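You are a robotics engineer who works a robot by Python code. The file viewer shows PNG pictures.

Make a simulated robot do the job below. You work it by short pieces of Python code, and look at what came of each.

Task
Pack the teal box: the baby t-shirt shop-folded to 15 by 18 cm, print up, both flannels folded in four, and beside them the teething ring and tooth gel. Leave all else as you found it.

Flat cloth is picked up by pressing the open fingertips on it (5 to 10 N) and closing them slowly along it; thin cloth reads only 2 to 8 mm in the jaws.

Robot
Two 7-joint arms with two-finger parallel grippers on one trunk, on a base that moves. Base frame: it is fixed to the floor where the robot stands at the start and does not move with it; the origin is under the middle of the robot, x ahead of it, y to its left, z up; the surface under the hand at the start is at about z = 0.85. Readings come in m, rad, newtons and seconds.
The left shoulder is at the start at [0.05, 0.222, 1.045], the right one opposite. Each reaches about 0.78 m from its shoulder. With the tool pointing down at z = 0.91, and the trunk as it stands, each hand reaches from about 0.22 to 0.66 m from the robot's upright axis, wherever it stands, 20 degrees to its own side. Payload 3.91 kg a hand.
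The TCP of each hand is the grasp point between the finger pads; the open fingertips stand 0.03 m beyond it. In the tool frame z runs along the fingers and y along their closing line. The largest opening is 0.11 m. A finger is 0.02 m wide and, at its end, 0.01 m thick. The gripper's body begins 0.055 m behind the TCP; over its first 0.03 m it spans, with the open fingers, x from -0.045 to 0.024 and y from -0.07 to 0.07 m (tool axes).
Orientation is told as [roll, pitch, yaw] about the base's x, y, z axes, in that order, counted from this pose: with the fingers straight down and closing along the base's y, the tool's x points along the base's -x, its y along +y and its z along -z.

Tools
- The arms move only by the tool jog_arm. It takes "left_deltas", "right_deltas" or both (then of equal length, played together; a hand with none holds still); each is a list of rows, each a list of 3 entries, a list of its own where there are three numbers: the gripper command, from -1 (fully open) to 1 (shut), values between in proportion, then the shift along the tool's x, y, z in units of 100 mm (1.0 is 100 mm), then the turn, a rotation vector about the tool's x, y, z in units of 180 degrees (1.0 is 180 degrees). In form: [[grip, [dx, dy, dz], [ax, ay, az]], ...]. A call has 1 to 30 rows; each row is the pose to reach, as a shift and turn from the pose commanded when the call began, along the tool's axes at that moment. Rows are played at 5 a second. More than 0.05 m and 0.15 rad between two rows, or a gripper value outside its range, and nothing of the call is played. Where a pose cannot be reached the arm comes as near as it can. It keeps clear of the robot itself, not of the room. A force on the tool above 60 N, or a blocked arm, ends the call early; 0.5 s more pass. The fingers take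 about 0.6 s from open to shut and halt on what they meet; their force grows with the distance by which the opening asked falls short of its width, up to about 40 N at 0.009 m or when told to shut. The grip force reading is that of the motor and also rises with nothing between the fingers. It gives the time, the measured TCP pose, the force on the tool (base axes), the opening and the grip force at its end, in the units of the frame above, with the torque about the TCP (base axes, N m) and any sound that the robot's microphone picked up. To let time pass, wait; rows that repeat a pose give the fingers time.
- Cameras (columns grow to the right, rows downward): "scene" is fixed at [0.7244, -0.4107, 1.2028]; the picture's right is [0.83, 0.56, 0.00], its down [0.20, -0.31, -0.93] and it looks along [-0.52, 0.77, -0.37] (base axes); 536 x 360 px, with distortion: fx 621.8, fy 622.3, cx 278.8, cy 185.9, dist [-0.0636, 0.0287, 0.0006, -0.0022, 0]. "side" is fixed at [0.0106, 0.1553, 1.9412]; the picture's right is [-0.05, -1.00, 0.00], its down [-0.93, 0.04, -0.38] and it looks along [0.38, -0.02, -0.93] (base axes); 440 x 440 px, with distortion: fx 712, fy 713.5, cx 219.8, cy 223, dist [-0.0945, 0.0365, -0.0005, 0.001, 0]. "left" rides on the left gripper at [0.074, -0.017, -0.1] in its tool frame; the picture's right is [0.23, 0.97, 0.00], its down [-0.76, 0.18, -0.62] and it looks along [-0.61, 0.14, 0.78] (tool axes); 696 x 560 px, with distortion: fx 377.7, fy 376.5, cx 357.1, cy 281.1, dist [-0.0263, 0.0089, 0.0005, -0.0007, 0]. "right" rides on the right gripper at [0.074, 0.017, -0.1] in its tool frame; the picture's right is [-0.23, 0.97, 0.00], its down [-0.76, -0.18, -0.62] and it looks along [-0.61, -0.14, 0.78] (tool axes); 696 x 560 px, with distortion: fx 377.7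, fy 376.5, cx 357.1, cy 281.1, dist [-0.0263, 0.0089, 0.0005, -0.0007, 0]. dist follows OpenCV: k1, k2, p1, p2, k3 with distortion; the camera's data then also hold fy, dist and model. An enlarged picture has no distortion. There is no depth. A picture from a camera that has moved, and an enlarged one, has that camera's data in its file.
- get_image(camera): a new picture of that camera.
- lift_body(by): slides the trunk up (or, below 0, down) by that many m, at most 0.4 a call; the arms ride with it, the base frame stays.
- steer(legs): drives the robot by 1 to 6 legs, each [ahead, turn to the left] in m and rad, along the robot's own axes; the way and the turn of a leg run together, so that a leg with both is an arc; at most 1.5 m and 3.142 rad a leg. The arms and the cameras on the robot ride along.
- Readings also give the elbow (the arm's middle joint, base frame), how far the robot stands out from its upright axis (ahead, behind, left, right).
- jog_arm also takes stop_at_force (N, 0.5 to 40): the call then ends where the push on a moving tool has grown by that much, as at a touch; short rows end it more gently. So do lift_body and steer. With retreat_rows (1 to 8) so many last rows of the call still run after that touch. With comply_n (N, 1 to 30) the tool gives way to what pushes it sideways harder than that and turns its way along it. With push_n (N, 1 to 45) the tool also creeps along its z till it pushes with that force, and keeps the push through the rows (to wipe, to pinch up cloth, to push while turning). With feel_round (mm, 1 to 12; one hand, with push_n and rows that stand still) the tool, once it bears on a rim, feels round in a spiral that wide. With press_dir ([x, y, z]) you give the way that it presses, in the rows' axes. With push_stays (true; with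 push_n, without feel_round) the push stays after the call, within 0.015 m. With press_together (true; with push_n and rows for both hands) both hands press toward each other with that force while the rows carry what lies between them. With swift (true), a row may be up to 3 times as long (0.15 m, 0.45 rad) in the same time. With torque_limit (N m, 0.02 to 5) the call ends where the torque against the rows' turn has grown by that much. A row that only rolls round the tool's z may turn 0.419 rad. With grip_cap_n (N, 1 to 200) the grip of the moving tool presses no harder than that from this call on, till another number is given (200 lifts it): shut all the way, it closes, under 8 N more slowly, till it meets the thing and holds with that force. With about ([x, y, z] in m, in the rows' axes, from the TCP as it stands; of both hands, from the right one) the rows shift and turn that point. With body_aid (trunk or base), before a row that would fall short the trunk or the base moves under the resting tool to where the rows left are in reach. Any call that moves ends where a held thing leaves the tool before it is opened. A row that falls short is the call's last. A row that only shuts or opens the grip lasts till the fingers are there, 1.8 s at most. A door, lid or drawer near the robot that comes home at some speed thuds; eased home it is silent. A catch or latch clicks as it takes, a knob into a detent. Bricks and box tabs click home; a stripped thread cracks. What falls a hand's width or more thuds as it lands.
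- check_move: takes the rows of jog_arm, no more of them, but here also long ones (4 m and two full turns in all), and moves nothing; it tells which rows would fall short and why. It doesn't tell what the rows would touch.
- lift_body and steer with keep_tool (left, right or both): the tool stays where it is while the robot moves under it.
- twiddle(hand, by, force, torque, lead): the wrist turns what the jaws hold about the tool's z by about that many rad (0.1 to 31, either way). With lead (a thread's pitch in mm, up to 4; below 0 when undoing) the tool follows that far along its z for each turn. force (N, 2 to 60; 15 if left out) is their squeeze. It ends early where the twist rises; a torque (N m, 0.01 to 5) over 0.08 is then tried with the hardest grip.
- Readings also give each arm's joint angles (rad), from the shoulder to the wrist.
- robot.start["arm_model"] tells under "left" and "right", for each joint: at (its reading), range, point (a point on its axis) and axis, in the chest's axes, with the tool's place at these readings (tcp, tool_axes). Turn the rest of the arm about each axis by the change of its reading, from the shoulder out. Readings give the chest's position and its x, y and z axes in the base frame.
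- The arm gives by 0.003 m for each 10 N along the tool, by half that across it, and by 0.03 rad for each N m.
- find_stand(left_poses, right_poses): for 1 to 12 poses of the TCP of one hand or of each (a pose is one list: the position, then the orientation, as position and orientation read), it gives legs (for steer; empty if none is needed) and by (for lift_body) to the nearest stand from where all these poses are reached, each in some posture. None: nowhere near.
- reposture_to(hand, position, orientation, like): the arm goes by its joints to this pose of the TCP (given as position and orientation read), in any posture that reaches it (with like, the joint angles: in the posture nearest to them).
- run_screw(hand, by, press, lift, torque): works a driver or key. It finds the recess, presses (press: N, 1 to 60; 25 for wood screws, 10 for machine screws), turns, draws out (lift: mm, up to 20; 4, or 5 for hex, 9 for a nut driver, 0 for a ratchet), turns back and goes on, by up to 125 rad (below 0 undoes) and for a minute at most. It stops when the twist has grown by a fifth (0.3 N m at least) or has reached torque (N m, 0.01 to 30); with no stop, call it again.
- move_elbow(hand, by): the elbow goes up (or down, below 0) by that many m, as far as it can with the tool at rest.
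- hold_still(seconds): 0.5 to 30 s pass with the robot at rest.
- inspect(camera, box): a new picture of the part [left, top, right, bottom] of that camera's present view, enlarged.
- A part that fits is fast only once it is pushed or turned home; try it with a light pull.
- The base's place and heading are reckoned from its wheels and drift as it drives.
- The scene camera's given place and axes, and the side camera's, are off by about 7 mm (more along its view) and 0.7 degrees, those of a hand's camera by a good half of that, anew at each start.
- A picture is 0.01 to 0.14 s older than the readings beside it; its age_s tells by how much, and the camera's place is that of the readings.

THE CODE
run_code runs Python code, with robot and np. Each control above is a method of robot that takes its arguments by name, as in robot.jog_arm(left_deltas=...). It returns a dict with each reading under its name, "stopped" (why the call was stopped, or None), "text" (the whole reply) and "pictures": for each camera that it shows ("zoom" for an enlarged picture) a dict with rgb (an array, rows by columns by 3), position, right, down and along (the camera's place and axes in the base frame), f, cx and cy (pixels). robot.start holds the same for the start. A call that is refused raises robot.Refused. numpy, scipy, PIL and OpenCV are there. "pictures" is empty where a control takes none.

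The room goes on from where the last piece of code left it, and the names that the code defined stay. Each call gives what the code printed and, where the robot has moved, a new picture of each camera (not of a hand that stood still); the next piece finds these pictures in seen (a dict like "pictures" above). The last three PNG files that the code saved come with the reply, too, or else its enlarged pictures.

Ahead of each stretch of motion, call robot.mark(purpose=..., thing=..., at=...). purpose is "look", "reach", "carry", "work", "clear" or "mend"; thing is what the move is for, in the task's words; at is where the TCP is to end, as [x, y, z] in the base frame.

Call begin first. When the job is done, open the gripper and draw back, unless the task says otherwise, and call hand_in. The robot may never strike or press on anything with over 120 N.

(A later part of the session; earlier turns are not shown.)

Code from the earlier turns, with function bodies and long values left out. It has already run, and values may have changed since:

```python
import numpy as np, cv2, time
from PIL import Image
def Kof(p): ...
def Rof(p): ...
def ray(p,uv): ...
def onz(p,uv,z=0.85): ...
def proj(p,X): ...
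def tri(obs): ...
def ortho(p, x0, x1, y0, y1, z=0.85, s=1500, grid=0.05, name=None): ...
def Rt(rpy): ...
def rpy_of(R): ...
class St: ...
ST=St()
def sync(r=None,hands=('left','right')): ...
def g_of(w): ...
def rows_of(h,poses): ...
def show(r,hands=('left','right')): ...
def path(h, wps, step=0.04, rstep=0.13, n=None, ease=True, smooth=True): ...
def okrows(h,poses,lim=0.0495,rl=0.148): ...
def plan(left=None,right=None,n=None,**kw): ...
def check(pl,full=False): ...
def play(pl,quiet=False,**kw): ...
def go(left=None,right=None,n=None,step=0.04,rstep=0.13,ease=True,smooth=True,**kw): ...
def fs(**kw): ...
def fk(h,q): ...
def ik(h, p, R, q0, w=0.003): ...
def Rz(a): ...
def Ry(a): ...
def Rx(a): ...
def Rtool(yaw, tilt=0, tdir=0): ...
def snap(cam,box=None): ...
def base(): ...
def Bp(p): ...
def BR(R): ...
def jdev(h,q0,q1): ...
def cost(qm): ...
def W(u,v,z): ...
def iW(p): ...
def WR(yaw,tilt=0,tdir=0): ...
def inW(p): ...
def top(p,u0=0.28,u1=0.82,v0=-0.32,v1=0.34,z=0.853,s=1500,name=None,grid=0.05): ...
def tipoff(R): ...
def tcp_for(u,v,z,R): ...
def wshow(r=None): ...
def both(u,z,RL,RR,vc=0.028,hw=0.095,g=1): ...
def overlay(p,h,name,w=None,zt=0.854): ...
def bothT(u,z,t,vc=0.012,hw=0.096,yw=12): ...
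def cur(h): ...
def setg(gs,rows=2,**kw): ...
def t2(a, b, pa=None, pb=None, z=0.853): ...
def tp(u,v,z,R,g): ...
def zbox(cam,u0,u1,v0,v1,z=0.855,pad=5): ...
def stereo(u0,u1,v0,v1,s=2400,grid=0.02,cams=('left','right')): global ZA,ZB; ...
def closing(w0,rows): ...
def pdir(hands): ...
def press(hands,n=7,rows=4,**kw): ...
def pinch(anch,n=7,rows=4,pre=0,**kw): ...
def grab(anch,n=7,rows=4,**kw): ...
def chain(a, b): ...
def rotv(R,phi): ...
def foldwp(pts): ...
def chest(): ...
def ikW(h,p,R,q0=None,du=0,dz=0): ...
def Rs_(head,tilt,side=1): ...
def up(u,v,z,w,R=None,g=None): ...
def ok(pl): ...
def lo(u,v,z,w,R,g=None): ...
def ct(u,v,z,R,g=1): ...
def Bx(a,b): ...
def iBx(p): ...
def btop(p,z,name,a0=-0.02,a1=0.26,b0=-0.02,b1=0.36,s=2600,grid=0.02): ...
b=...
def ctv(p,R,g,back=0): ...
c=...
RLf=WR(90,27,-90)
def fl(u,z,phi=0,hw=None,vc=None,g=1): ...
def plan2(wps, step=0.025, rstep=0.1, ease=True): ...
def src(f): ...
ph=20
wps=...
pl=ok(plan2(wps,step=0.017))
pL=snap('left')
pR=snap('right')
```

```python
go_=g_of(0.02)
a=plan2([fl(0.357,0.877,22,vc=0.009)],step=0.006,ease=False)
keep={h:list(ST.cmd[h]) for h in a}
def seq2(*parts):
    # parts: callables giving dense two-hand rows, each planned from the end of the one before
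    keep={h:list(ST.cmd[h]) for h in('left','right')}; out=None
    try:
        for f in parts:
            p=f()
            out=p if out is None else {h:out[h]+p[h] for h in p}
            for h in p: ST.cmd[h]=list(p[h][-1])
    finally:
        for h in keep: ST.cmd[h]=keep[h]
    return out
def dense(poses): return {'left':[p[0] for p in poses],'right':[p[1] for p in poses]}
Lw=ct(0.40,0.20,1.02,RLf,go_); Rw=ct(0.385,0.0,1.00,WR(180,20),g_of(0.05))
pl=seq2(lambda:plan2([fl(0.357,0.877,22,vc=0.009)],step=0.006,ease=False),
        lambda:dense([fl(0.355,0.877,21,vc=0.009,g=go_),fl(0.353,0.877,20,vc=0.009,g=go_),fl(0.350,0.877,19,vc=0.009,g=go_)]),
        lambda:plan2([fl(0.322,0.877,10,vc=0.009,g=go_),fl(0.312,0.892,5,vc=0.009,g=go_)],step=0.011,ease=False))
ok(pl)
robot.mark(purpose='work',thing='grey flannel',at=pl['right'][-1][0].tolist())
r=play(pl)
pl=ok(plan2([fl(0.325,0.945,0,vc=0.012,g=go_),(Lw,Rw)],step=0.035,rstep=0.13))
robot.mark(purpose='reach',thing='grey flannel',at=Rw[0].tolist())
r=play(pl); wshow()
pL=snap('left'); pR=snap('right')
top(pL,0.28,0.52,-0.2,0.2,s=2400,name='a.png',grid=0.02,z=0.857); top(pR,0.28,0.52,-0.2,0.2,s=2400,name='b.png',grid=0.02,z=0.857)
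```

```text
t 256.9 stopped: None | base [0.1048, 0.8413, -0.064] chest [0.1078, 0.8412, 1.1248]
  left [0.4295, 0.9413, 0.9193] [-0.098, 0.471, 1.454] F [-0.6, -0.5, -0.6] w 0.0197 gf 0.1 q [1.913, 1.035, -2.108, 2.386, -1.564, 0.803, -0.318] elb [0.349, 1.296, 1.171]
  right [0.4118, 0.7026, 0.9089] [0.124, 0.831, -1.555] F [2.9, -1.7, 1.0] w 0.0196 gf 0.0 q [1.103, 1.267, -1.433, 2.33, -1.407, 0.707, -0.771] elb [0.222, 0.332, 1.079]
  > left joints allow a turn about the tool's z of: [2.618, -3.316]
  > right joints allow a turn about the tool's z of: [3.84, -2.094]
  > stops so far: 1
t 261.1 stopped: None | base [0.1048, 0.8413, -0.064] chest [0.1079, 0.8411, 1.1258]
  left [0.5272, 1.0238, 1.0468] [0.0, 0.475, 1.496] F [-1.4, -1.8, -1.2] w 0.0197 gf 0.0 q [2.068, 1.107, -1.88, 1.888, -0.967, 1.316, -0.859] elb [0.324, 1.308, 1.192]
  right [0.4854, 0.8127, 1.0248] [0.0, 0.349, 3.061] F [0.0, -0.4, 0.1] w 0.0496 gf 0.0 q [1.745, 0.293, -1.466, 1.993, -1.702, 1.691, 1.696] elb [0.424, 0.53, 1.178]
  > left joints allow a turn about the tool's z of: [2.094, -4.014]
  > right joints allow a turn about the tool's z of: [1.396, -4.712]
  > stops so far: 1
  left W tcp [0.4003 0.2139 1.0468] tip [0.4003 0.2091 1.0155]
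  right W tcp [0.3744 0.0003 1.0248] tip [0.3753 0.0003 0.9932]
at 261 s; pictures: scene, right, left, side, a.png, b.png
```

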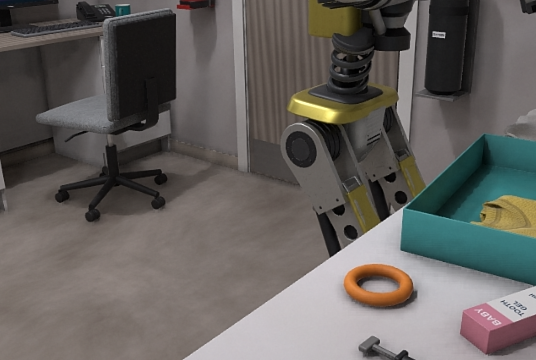

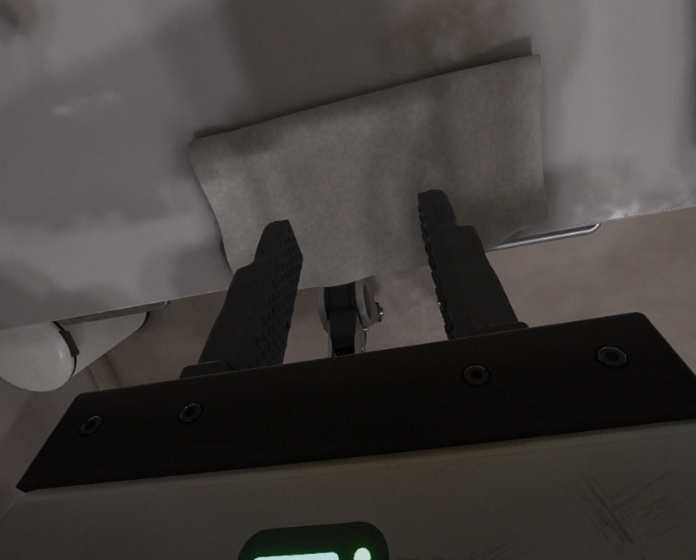

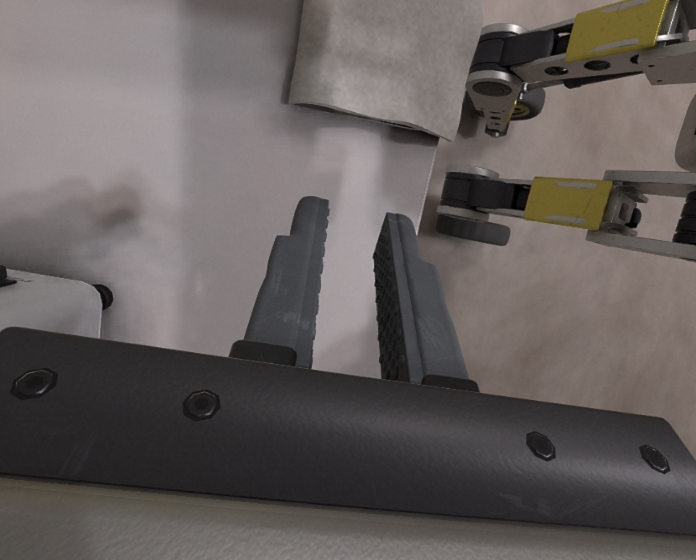

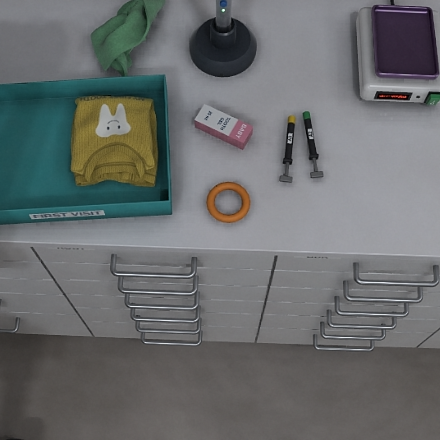

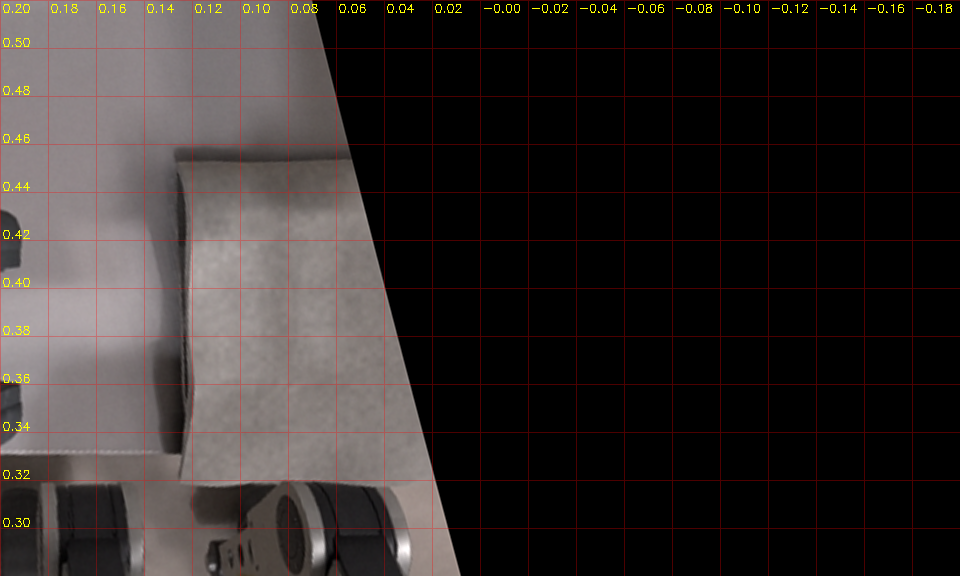

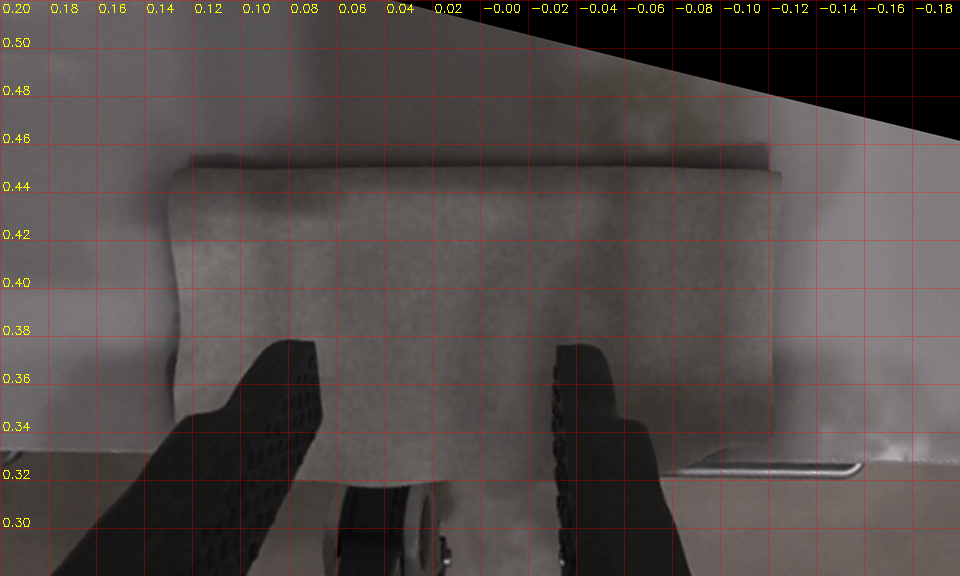

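```python
z1=snap('right',[430,150,600,290]); z2=snap('left',[270,40,490,180])
def boost(im,gain=None):
    f=im.astype(float); lo_,hi_=np.percentile(f,1),np.percentile(f,97); return np.clip((f-lo_)/(hi_-lo_)*255,0,255).astype(np.uint8)
Image.fromarray(boost(z1['rgb'])).save('a.png'); Image.fromarray(boost(z2['rgb'])).save('b.png')
z3=snap('right',[170,40,570,310]); Image.fromarray(boost(z3['rgb'])).save('c.png')
```

```text
at 261 s; pictures: a.png, b.png, c.png
```

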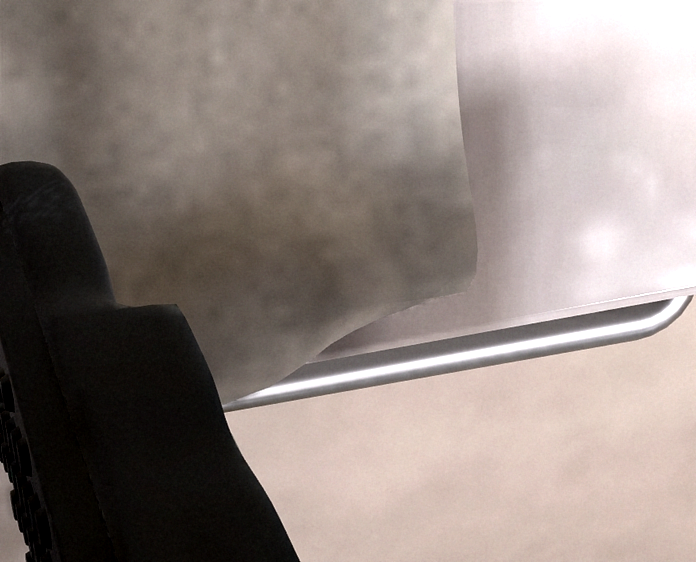

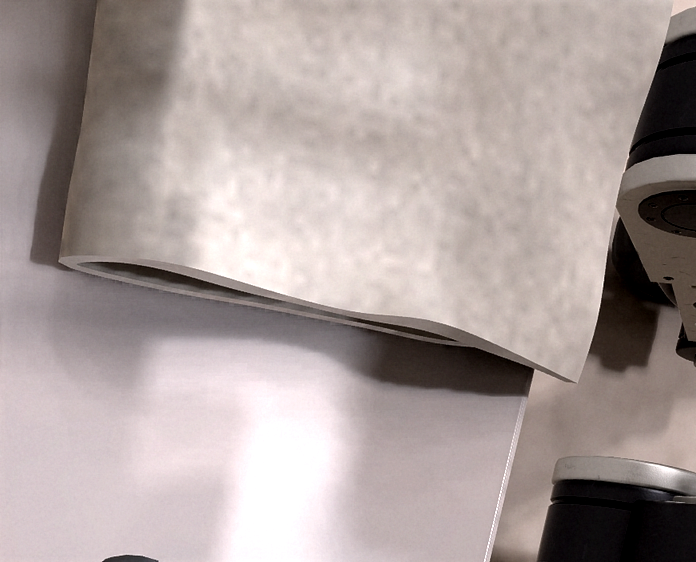

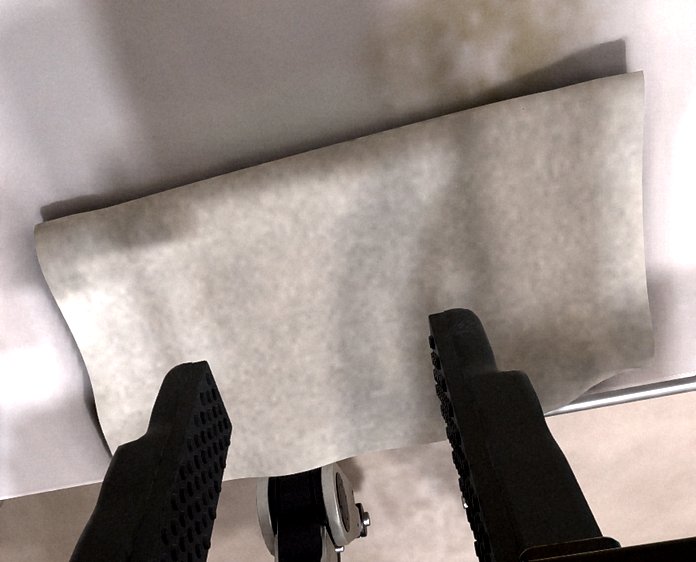

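```python
R0=WR(180,0); g0=g_of(0.055)
w=[tp(0.391,0.005,0.90,WR(180,4),g0),tp(0.392,0.005,0.862,R0,g0)]
pl=ok(plan(right=w,step=0.03))
robot.mark(purpose='reach',thing='grey flannel',at=w[-1][0].tolist())
r=play(pl)
r=grab({'right':None},n=7,rows=6)
```

```text
t 272.8 stopped: None | base [0.1048, 0.8413, -0.064] chest [0.1078, 0.8411, 1.1253]
  right [0.5025, 0.8162, 0.8895] [0.002, -0.003, 3.068] F [0.4, -0.8, 2.2] w 0.0554 gf 0.1 q [1.508, 0.264, -1.649, 1.709, -1.641, 1.489, 1.457] elb [0.43, 0.538, 1.106]
  > right joints allow a turn about the tool's z of: [1.571, -4.363]
  > stops so far: 1
pressed [('right', 6.5, 0.8876)]
  sync right err 0.0004
t 276.1 stopped: None | base [0.1047, 0.8414, -0.064] chest [0.1074, 0.8412, 1.1253]
  right [0.5027, 0.8167, 0.8876] [-0.004, -0.004, 3.065] F [-0.9, -0.5, 6.7] w 0.0086 gf 39.9 q [1.503, 0.265, -1.651, 1.707, -1.644, 1.482, 1.457] elb [0.43, 0.538, 1.104]
  > right joints allow a turn about the tool's z of: [1.571, -4.363]
  > stops so far: 1
  left W tcp [0.3998 0.2137 1.0472] tip [0.4006 0.2088 1.016 ]
  right W tcp [0.3914 0.0055 0.8876] tip [0.3917 0.0056 0.8576]
at 276 s; pictures: scene, right, side
```

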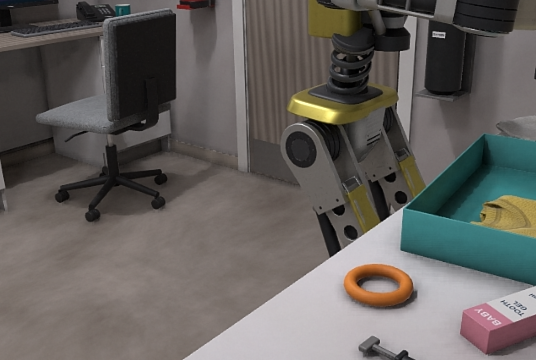

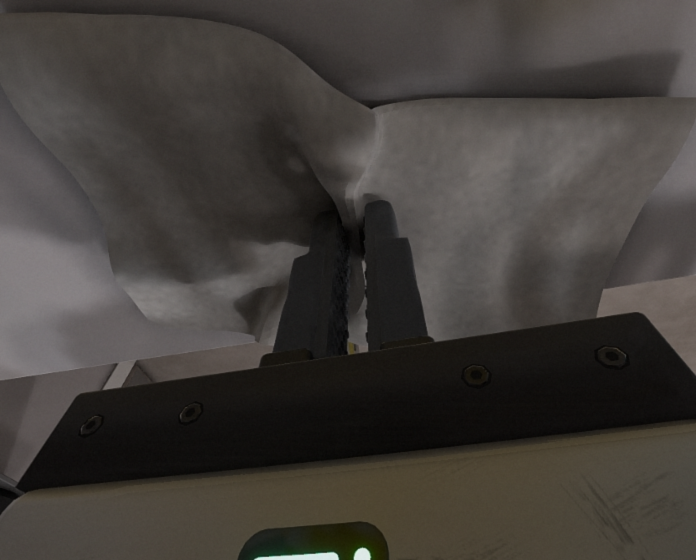

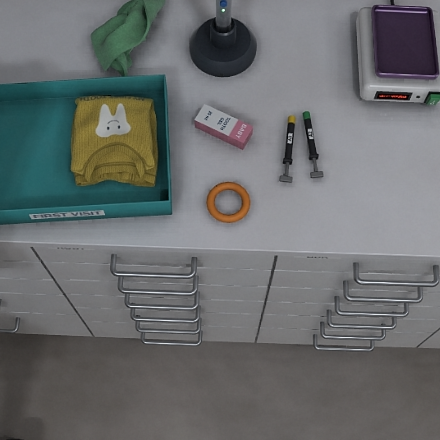

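```python
pL=snap('left'); pR=snap('right')
Image.fromarray(boost(pL['rgb'])).save('a.png'); top(pR,0.28,0.52,-0.2,0.2,s=2400,name='b.png',grid=0.02,z=0.86)
Image.fromarray(boost(pR['rgb'])).save('c.png')
```

```text
at 276 s; pictures: a.png, b.png, c.png
```

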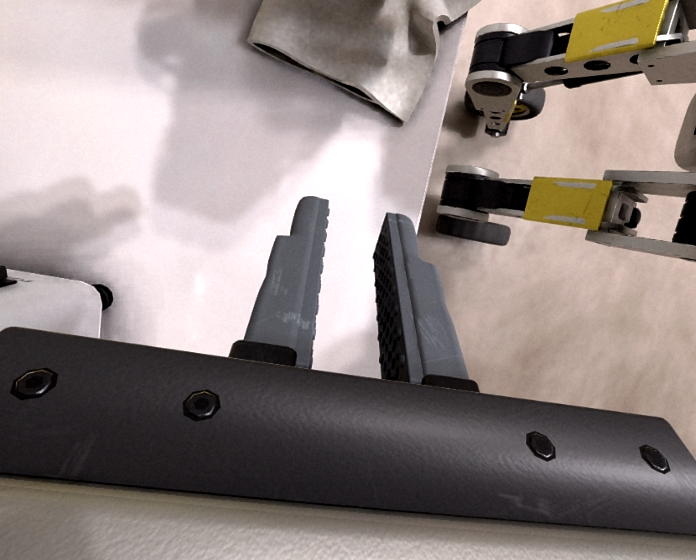

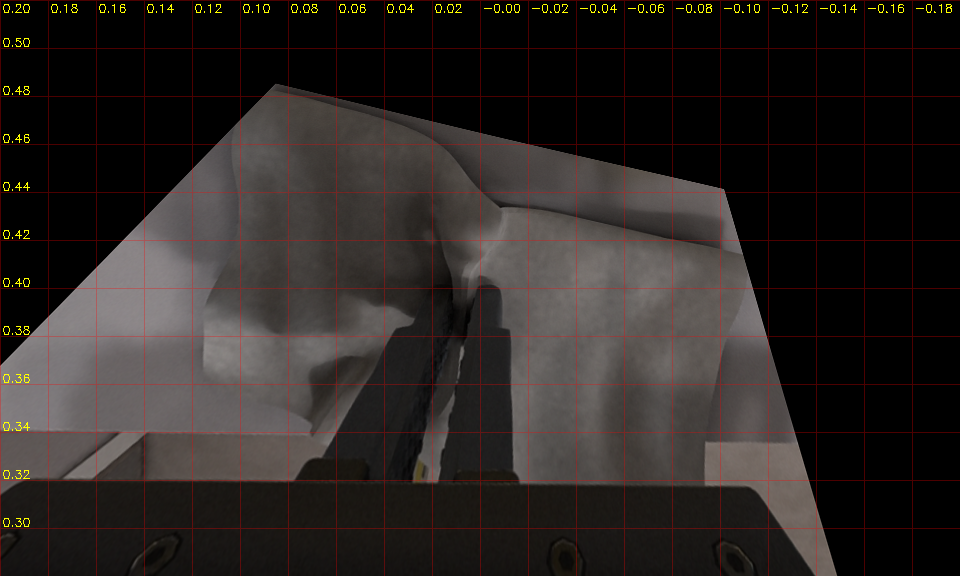

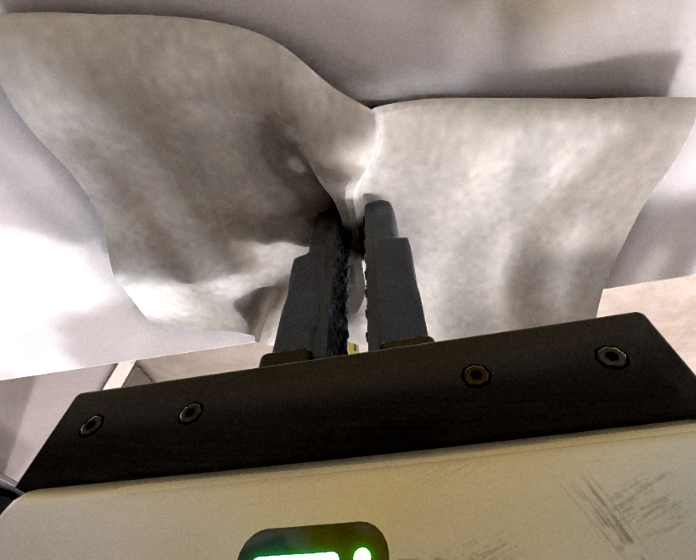

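```python
Rw=[ct(0.395,0.005,0.90,R0),ct(0.42,0.0,0.995,R0)]
Lw=[ct(0.42,0.21,1.02,WR(90,80,-90),g_of(0.02))]
pl=ok(plan(left=Lw,right=Rw,step=0.018))
robot.mark(purpose='work',thing='grey flannel',at=Rw[-1][0].tolist())
r=play(pl); wshow()
pL=snap('left'); pR=snap('right')
c=proj(pL,np.array([W(0.30,0,1.03),W(0.54,0,0.84),W(0.30,0,0.84),W(0.54,0,1.03)])); print(c)
b=[int(max(0,c[:,0].min())),int(max(0,c[:,1].min())),int(min(696,c[:,0].max())),int(min(560,c[:,1].max()))]
z1=snap('left',b); Image.fromarray(boost(z1['rgb'])).save('a.png'); Image.fromarray(boost(pR['rgb'])).save('b.png')
```

```text
Traceback (most recent call last):
  File "code98", line 3, in <module>
    pl=ok(plan(left=Lw,right=Rw,step=0.018))
  File "code66", line 7, in ok
    raise RuntimeError('not in reach (%d rows): '%n+r['text'][:700])
RuntimeError: not in reach (33 rows): right hand would fall short: row 17, 18, 19, 20, 21, 22, 23, 24, 25, 26, 27, 28, 29, 30 (row 17: joint 3, 7 at its end (1 is at the shoulder); short by 0.002 m and 0.14 rad; another posture of the arm reaches the last pose; with body_aid the robot looks for a place from which the rows are in reach)
at 276 s; pictures: scene, side
```

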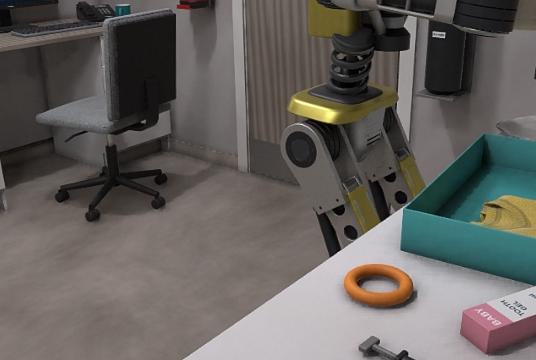

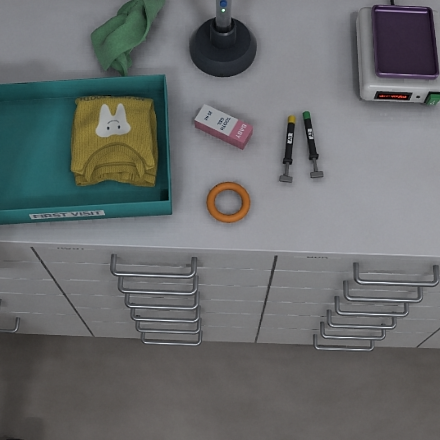

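```python
for nm,R in (('t20 v',WR(180,20,90)),('t12 v',WR(180,12,90)),('t20 60',WR(180,20,60)),('t15 0',WR(180,15,0))):
    print(nm); pl=plan(right=[ct(0.395,0.005,0.90,R0),ct(0.43,-0.01,0.99,R)],step=0.018); check(pl)
    print(ikW('right',pl['right'][-1][0],R))
for t in (0,15,25):
    R=WR(184.7,t,94.7)
    for a_,b_,z_ in ((0.165,-0.05,0.98),(0.165,0.06,0.95),(0.165,0.125,0.87)):
        w=ct(*Bx(a_,b_),z_,R); print(t,b_,z_,ikW('right',w[0],R))
print([ (j['range']) for j in robot.start['arm_model']['right']['joints']] if 'joints' in robot.start['arm_model']['right'] else robot.start['arm_model']['right'])
```

```text
t20 v
check(53 rows): right hand would fall short: row 12, 13, 14, 15, 16, 17, 18, 19 (row 12: joint 3, 7 at its end (1 is at the shoulder); short by 0.002 m and 0.209 rad; another posture of the arm reaches the last pose; with body_aid the robot looks for a place from which the rows are in reach)
(array([ 1.52,  0.49, -1.26,  1.72, -1.47,  1.52, -1.81]), np.float64(0.0002), array([ 0.32, -0.34,  1.12]))
t12 v
check(53 rows): right hand would fall short: row 12, 13, 14, 15, 16, 17, 18, 19 (row 12: joint 3, 7 at its end (1 is at the shoulder); short by 0.002 m and 0.209 rad; another posture of the arm reaches the last pose; with body_aid the robot looks for a place from which the rows are in reach)
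(array([ 1.58,  0.4 , -1.32,  1.66, -1.48,  1.62, -1.78]), np.float64(0.0002), array([ 0.33, -0.32,  1.13]))
t20 60
check(53 rows): right hand would fall short: row 12, 13, 14, 15, 16, 17, 18, 19 (row 12: joint 3, 7 at its end (1 is at the shoulder); short by 0.002 m and 0.209 rad; another posture of the arm reaches the last pose; with body_aid the robot looks for a place from which the rows are in reach)
(array([ 1.64,  0.52, -1.41,  1.87, -1.57,  1.41, -1.69]), np.float64(0.0002), array([ 0.32, -0.35,  1.15]))
t15 0
check(53 rows): right hand would fall short: row 12, 13, 14, 15, 16, 17, 18, 19 (row 12: joint 3, 7 at its end (1 is at the shoulder); short by 0.002 m and 0.209 rad; another posture of the arm reaches the last pose; with body_aid the robot looks for a place from which the rows are in reach)
(array([ 1.79,  0.33, -1.56,  1.8 , -1.61,  1.58, -1.58]), np.float64(0.0002), array([ 0.33, -0.3 ,  1.19]))
0 -0.05 0.98 (array([ 2.09,  0.35, -2.55,  0.97, -0.49,  1.42,  2.98]), np.float64(0.0979), array([ 0.3 , -0.31,  1.25]))
0 0.06 0.95 (array([ 2.04,  0.54, -2.55,  0.95, -0.65,  1.41,  2.98]), np.float64(0.0657), array([ 0.29, -0.36,  1.23]))
0 0.125 0.87 (array([ 1.89,  0.65, -2.55,  0.93, -0.73,  1.24,  2.98]), np.float64(0.0408), array([ 0.29, -0.39,  1.19]))
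15 -0.05 0.98 (array([ 2.13,  0.51, -2.55,  1.13, -0.35,  1.29,  2.98]), np.float64(0.0705), array([ 0.28, -0.35,  1.25]))
15 0.06 0.95 (array([ 2.06,  0.66, -2.55,  1.03, -0.51,  1.35,  2.98]), np.float64(0.037), array([ 0.27, -0.39,  1.23]))
15 0.125 0.87 (array([ 1.92,  0.74, -2.55,  0.99, -0.6 ,  1.2 ,  2.98]), np.float64(0.0072), array([ 0.27, -0.41,  1.19]))
25 -0.05 0.98 (array([ 2.12,  0.58, -2.55,  1.19, -0.26,  1.23,  2.98]), np.float64(0.0508), array([ 0.28, -0.37,  1.25]))
25 0.06 0.95 (array([ 2.06,  0.72, -2.55,  1.05, -0.42,  1.33,  2.98]), np.float64(0.0176), array([ 0.26, -0.41,  1.22]))
25 0.125 0.87 (array([ 1.72,  0.85, -2.15,  0.89, -0.74,  1.36,  2.98]), np.float64(0.0003), array([ 0.26, -0.43,  1.14]))
{'at': [2.26526, 0.23475, -1.89595, 1.2041, -0.8985, 1.69541, -2.24205], 'range': [[-1.15192, 2.96706], [-0.40143, 2.56563], [-2.56563, 2.56563], [0.03491, 2.51327], [-2.86234, 2.86234], [-2.00713, 2.00713], [-3.00197, 3.00197]], 'point': [[0.05, -0.1578, 0.0], [0.05, -0.2222, 0.0], [0.1167, -0.243, 0.0556], [0.2799, -0.273, 0.1831], [0.348, -0.2124, 0.2071], [0.4688, -0.0602, 0.2317], [0.4689, -0.0602, 0.1767]], 'axis': [[0.0, -1.0, 0.0], [0.6399, 0.0, -0.7684], [0.7474, -0.2326, 0.6224], [-0.5493, 0.3108, 0.7757], [0.6169, 0.7769, 0.1256], [-0.7831, 0.622, -0.0008], [0.0014, 0.0006, -1.0]], 'slides': [False, False, False, False, False, False, False], 'tcp': [0.4691, -0.0601, 0.0417], 'tool_axes': [[-1.0, 0.0001, -0.0014], [0.0, 1.0, 0.0006], [0.0014, 0.0006, -1.0]]}
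at 276 s; pictures: scene, side
```

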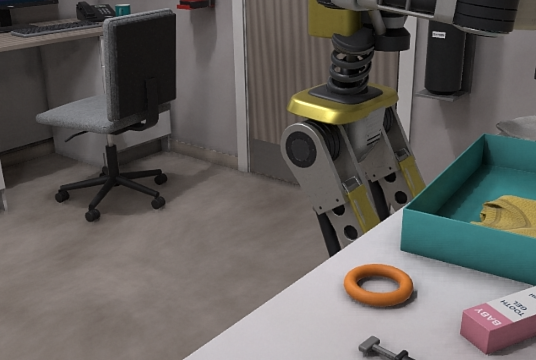

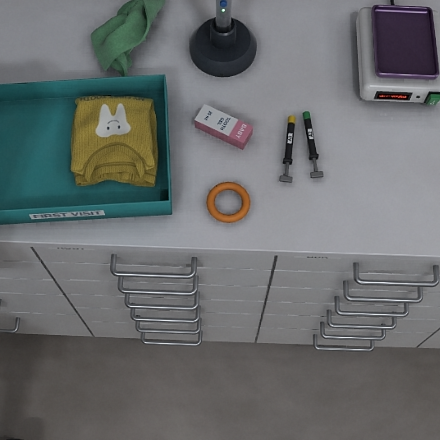

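```python
import types
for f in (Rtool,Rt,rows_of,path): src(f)
used={}
def names(co):
    s=set(co.co_names)
    for k in co.co_consts:
        if isinstance(k,types.CodeType): s|=names(k)
    return s
for n_,f in list(globals().items()):
    if isinstance(f,types.FunctionType):
        for x in names(f.__code__):
            if x in globals() and not isinstance(globals()[x],(types.FunctionType,types.ModuleType,type)): used.setdefault(x,[]).append(n_)
for k,v in used.items(): print(k,v[:6],str(globals()[k])[:90].replace('\n',' '))
```

```text
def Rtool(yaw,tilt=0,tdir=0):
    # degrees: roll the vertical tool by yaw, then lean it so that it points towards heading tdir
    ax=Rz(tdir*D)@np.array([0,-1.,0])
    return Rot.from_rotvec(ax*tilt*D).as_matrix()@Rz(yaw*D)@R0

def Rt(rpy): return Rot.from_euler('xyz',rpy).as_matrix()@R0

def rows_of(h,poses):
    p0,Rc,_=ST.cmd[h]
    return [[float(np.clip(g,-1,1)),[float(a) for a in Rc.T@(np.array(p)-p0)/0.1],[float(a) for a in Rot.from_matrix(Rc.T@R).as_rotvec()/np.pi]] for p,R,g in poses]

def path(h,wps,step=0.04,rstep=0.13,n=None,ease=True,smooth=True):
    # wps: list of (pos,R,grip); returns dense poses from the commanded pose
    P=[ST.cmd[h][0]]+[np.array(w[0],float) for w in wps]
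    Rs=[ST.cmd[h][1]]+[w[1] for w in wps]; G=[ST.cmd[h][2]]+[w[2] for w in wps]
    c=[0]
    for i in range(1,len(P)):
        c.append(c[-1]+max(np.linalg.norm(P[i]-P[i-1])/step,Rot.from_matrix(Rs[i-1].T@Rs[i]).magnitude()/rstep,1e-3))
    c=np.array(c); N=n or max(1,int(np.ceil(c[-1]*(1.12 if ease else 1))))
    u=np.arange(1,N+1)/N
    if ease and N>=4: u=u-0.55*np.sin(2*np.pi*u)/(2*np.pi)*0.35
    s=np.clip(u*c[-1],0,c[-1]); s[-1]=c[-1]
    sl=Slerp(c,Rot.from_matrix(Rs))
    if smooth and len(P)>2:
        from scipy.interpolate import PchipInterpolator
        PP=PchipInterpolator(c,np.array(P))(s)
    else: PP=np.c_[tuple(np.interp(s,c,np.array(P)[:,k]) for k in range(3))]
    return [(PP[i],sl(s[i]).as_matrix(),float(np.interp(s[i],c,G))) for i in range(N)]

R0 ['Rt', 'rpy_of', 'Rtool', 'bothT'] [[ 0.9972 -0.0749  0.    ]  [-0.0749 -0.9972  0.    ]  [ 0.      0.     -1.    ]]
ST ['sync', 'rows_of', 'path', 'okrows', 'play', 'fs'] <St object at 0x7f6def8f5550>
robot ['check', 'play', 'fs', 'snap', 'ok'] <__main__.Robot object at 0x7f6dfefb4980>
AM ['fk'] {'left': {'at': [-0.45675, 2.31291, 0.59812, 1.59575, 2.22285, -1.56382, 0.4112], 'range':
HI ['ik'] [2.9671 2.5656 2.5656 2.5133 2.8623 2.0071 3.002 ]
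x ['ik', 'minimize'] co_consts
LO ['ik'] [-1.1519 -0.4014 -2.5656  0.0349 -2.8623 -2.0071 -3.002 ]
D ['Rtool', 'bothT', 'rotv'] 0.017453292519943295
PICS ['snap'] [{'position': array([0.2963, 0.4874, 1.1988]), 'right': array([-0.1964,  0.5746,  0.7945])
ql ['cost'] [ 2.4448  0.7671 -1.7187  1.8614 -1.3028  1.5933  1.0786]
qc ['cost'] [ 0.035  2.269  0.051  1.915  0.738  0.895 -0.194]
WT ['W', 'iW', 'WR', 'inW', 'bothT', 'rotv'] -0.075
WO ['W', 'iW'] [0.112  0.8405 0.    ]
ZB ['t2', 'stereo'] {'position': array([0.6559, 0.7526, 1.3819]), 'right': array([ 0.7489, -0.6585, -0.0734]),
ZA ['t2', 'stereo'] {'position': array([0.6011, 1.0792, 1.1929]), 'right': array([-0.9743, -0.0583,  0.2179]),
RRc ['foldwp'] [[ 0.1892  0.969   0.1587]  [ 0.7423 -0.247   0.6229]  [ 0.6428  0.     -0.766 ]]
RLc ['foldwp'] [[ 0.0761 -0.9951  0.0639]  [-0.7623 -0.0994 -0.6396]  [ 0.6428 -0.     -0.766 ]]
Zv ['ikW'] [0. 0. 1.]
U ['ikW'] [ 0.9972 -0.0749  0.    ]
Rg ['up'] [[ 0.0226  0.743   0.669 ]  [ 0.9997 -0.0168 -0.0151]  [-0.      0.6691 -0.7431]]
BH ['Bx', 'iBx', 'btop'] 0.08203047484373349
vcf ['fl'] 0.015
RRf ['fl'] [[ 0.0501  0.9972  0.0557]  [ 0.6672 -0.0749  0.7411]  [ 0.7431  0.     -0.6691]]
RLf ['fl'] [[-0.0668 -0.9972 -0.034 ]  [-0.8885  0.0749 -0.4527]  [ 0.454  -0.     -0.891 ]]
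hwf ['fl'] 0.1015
at 276 s; pictures: none, as the robot has not moved
```

```python
R0=np.diag([-1.,1,-1]); sync()
Rv=WR(180,0)
print(np.round(ST.cmd['right'][1]-Rv,3), ST.cmd['right'][2], ST.cmd['left'][2]); wshow()
pL=snap('left'); pR=snap('right')
for uv in ((248,42),(403,124),(440,40),(440,18),(268,0)): print(uv,iW(onz(pL,np.array(uv,float),0.858)).round(3))
for uv in ((372,108),(695,98),(603,288),(110,265),(150,320),(255,335),(0,70)): print('R',uv,iW(onz(pR,np.array(uv,float),0.86)).round(3))
top(pL,0.28,0.52,-0.02,0.2,s=3000,name='a.png',grid=0.02,z=0.858)
```

```text
[[-0.    -0.002 -0.004]
 [-0.002  0.     0.004]
 [-0.004 -0.004  0.   ]] 1 0.6363636363636364
  left W tcp [0.3998 0.2137 1.0472] tip [0.3998 0.2088 1.0159]
  right W tcp [0.3914 0.0055 0.8876] tip [0.3917 0.0057 0.8576]
(248, 42) [0.488 0.091 0.858]
(403, 124) [0.362 0.122 0.858]
(440, 40) [0.347 0.055 0.858]
(440, 18) [0.351 0.04  0.858]
(268, 0) [0.478 0.06  0.858]
R (372, 108) [ 0.434 -0.009  0.86 ]
R (695, 98) [ 0.414 -0.109  0.86 ]
R (603, 288) [ 0.336 -0.094  0.86 ]
R (110, 265) [0.398 0.113 0.86 ]
R (150, 320) [0.365 0.115 0.86 ]
R (255, 335) [0.344 0.069 0.86 ]
R (0, 70) [0.471 0.099 0.86 ]
at 276 s; pictures: a.png
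```

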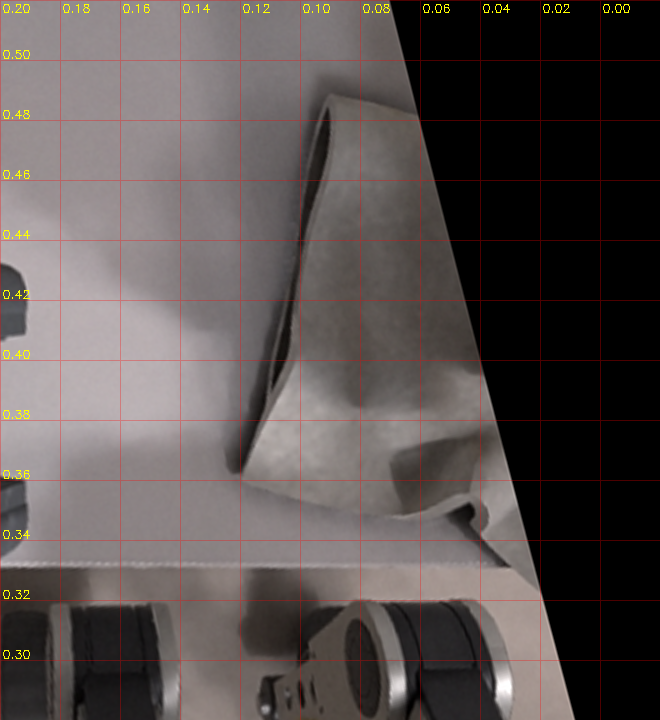

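```python
p_,R_,g_=cur('right')
robot.mark(purpose='mend',thing='grey flannel',at=tcp_for(0.390,0.005,0.915,WR(166)).tolist())
pl={'right':[(p_,R_,g_of(w_)) for w_ in (0.016,0.026,0.037,0.048,0.058,0.058)]}
r=play(pl,push_n=5,press_dir=[0,0,1],quiet=True)
g5=g_of(0.058)
pl=ok(plan(right=[ct(0.391,0.005,0.885,Rv,g5),ct(0.388,0.005,0.915,WR(166),g5)],step=0.02))
print(len(pl['right'])); r=play(pl); wshow()
pL=snap('left'); pR=snap('right')
top(pL,0.28,0.52,-0.2,0.2,s=2400,name='a.png',grid=0.02,z=0.858); top(pR,0.28,0.52,-0.2,0.2,s=2400,name='b.png',grid=0.02,z=0.86)
```

```text
4
t 279.4 stopped: None | base [0.1048, 0.8414, -0.064] chest [0.1078, 0.8412, 1.1253]
  right [0.4991, 0.8161, 0.9432] [-0.002, -0.002, 2.827] F [-0.9, -0.4, -1.1] w 0.0575 gf 0.1 q [1.593, 0.276, -1.569, 1.74, -1.548, 1.573, 1.712] elb [0.43, 0.535, 1.132]
  > right joints allow a turn about the tool's z of: [1.222, -4.712]
  > stops so far: 1
  left W tcp [0.4002 0.2137 1.0471] tip [0.4002 0.2089 1.0158]
  right W tcp [0.3878 0.0047 0.9432] tip [0.388  0.0047 0.9132]
at 279 s; pictures: scene, right, side, a.png, b.png
```

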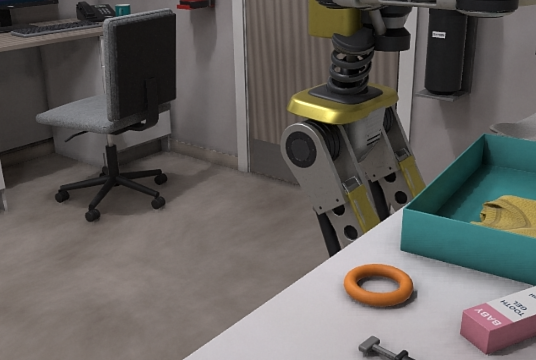

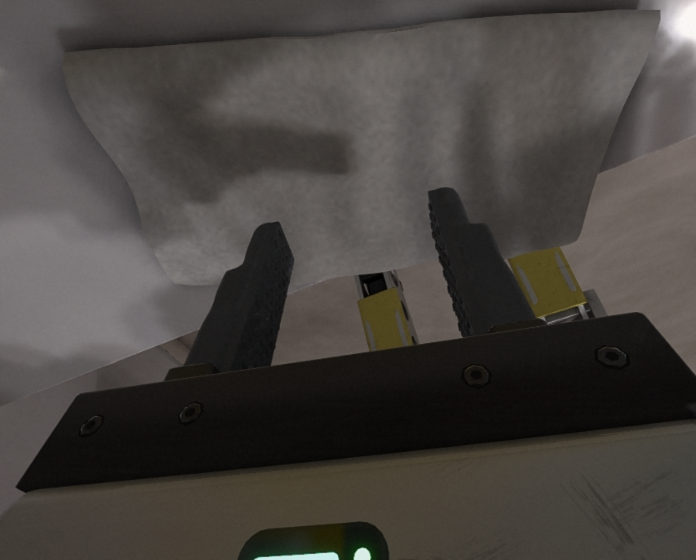

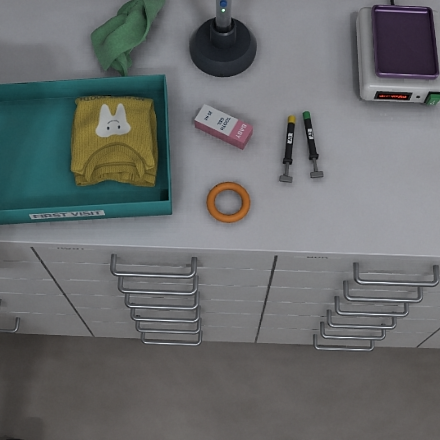

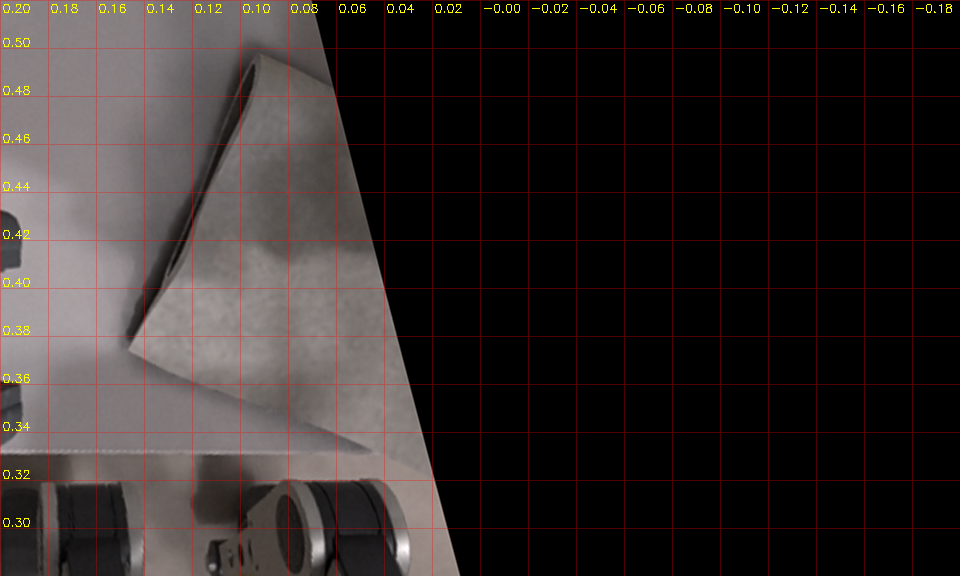

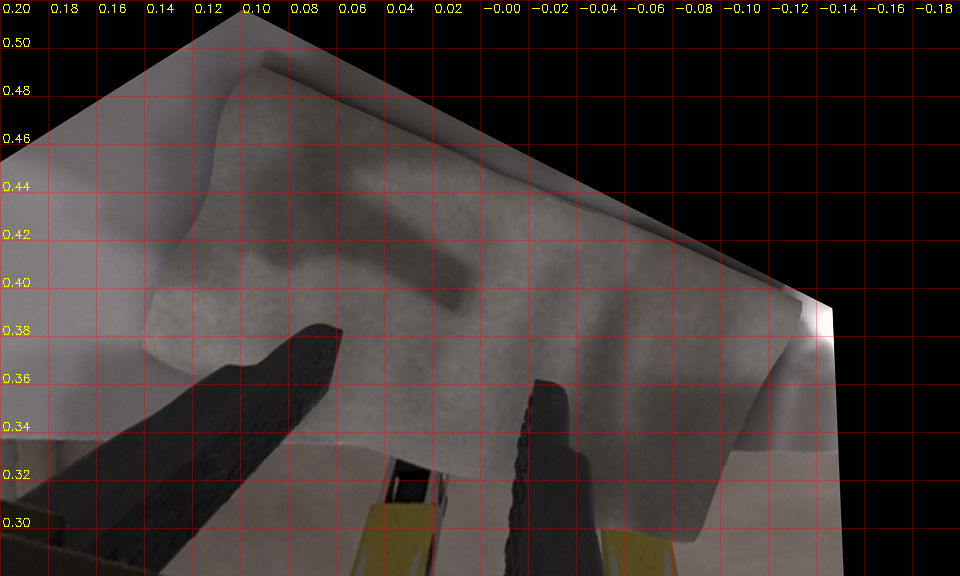

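```python
Rq=WR(156.4); g5=g_of(0.055)
w_=[ct(0.389,0.0075,0.892,Rq,g5),ct(0.389,0.0075,0.863,Rq,g5)]
pl=ok(plan(right=w_,step=0.012,rstep=0.08)); print(len(pl['right']))
robot.mark(purpose='mend',thing='grey flannel',at=w_[-1][0].tolist())
r=play(pl,quiet=True)
r=grab({'right':None},n=7,rows=6)
pL=snap('left'); pR=snap('right')
top(pL,0.28,0.52,-0.2,0.2,s=2400,name='a.png',grid=0.02,z=0.858); top(pR,0.28,0.52,-0.2,0.2,s=2400,name='b.png',grid=0.02,z=0.86)
```

```text
6
pressed [('right', 6.9, 0.8876)]
  sync right err 0.0004
t 285.3 stopped: None | base [0.1048, 0.8413, -0.064] chest [0.1074, 0.8411, 1.1253]
  right [0.5005, 0.8184, 0.888] [0.002, 0.002, 2.656] F [-1.1, -1.0, 7.3] w 0.0086 gf 34.1 q [1.501, 0.26, -1.646, 1.714, -1.653, 1.491, 1.878] elb [0.431, 0.54, 1.103]
  > right joints allow a turn about the tool's z of: [1.047, -4.887]
  > stops so far: 1
  left W tcp [0.3998 0.2137 1.0472] tip [0.3998 0.2088 1.0159]
  right W tcp [0.3891 0.0071 0.888 ] tip [0.3889 0.0071 0.858 ]
at 285 s; pictures: scene, right, side, a.png, b.png
```

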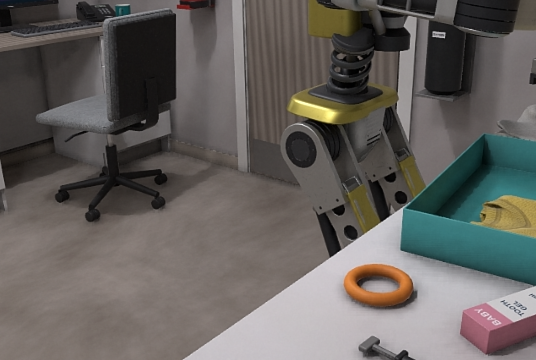

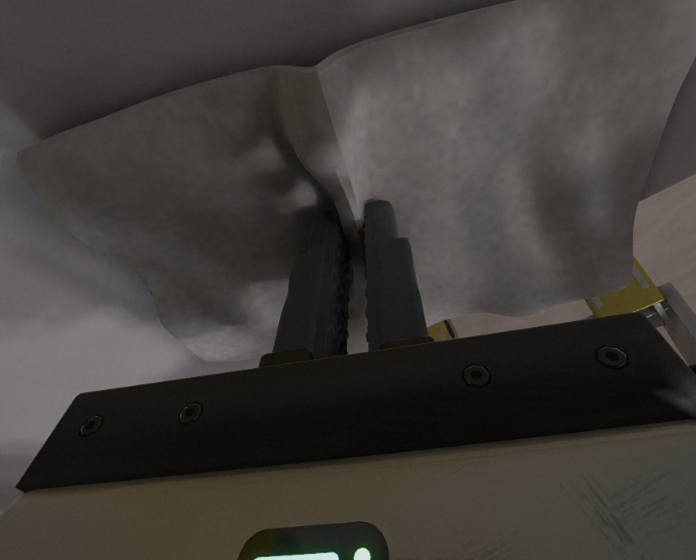

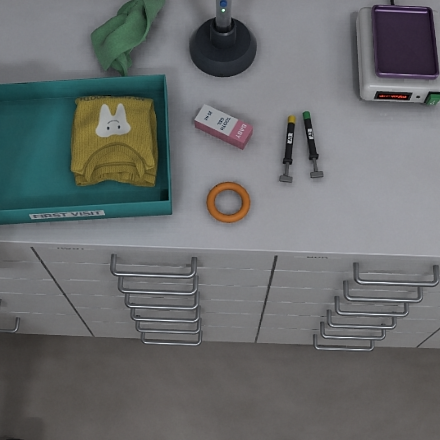

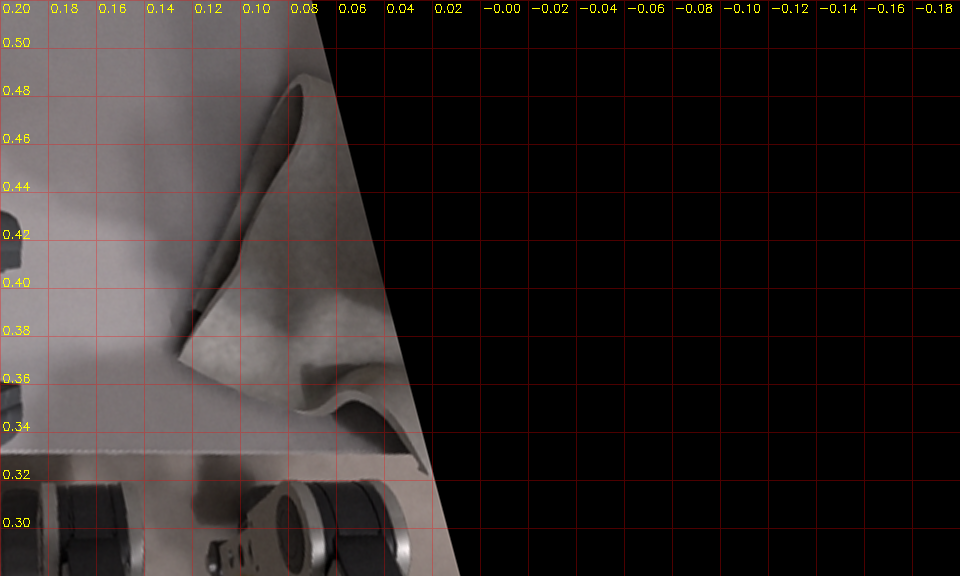

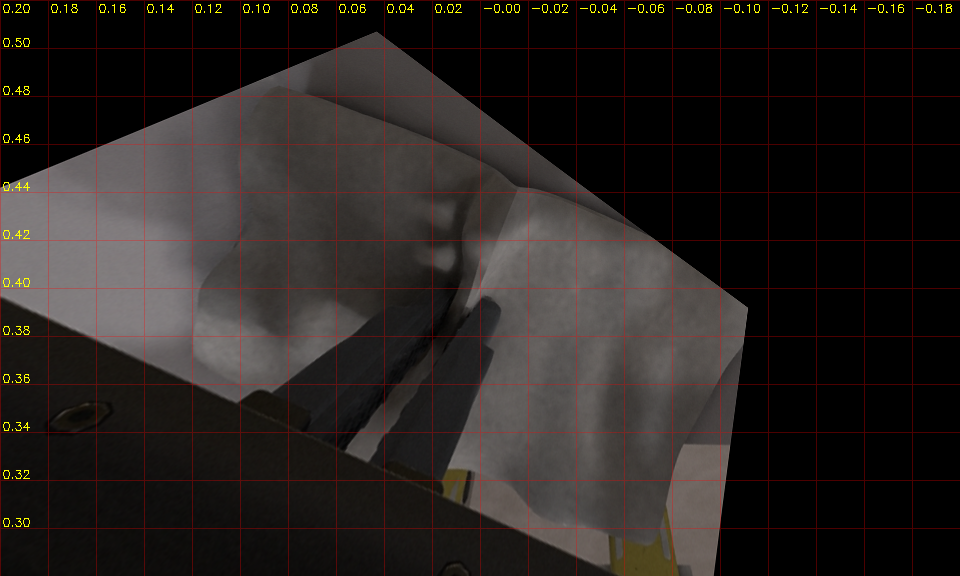

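```python
Rw=[ct(0.392,0.007,0.90,Rq),ct(0.405,0.003,0.955,WR(165)),ct(0.44,-0.02,0.995,WR(182,5,90))]
Lw=[ct(0.43,0.19,1.02,WR(90,80,-90),g_of(0.02))]
pl=ok(plan(left=Lw,right=Rw,step=0.016)); print(len(pl['right']))
robot.mark(purpose='work',thing='grey flannel',at=Rw[-1][0].tolist())
r=play(pl); wshow()
pL=snap('left'); pR=snap('right')
c=proj(pL,np.array([W(0.32,-0.02,1.03),W(0.56,-0.02,0.84),W(0.32,-0.02,0.84),W(0.56,-0.02,1.03)])); print(c)
b=[int(max(0,c[:,0].min())),int(max(0,c[:,1].min())),int(min(696,c[:,0].max())),int(min(560,c[:,1].max()))]
z1=snap('left',b); Image.fromarray(boost(z1['rgb'])).save('a.png'); Image.fromarray(boost(pR['rgb'])).save('b.png')
```

```text
12
t 288.3 stopped: None | base [0.1048, 0.8413, -0.064] chest [0.1079, 0.8411, 1.1253]
  left [0.5576, 1.027, 1.025] [0.0, 1.394, 1.496] F [-1.8, 1.1, -0.2] w 0.0197 gf 0.1 q [1.522, 1.218, -1.726, 1.62, -0.133, 1.152, -1.714] elb [0.311, 1.324, 1.116]
  right [0.5499, 0.784, 1.022] [-0.091, 0.002, 3.105] F [-0.5, -1.4, -0.6] w 0.0079 gf 31.0 q [1.674, 0.353, -1.426, 1.576, -1.44, 1.665, 1.215] elb [0.421, 0.513, 1.158]
  > left joints allow a turn about the tool's z of: [1.396, -5.061]
  > right joints allow a turn about the tool's z of: [1.745, -4.189]
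  > stops so far: 1
  left W tcp [0.4304 0.2194 1.025 ] tip [0.4304 0.1916 1.0099]
  right W tcp [ 0.4409 -0.0235  1.022 ] tip [ 0.4407 -0.0208  0.9921]
[[505.8481  71.9209]
 [209.2694 199.3435]
 [422.5482 242.1534]
 [193.1663 -14.296 ]]
at 289 s; pictures: scene, right, left, side, a.png, b.png
```

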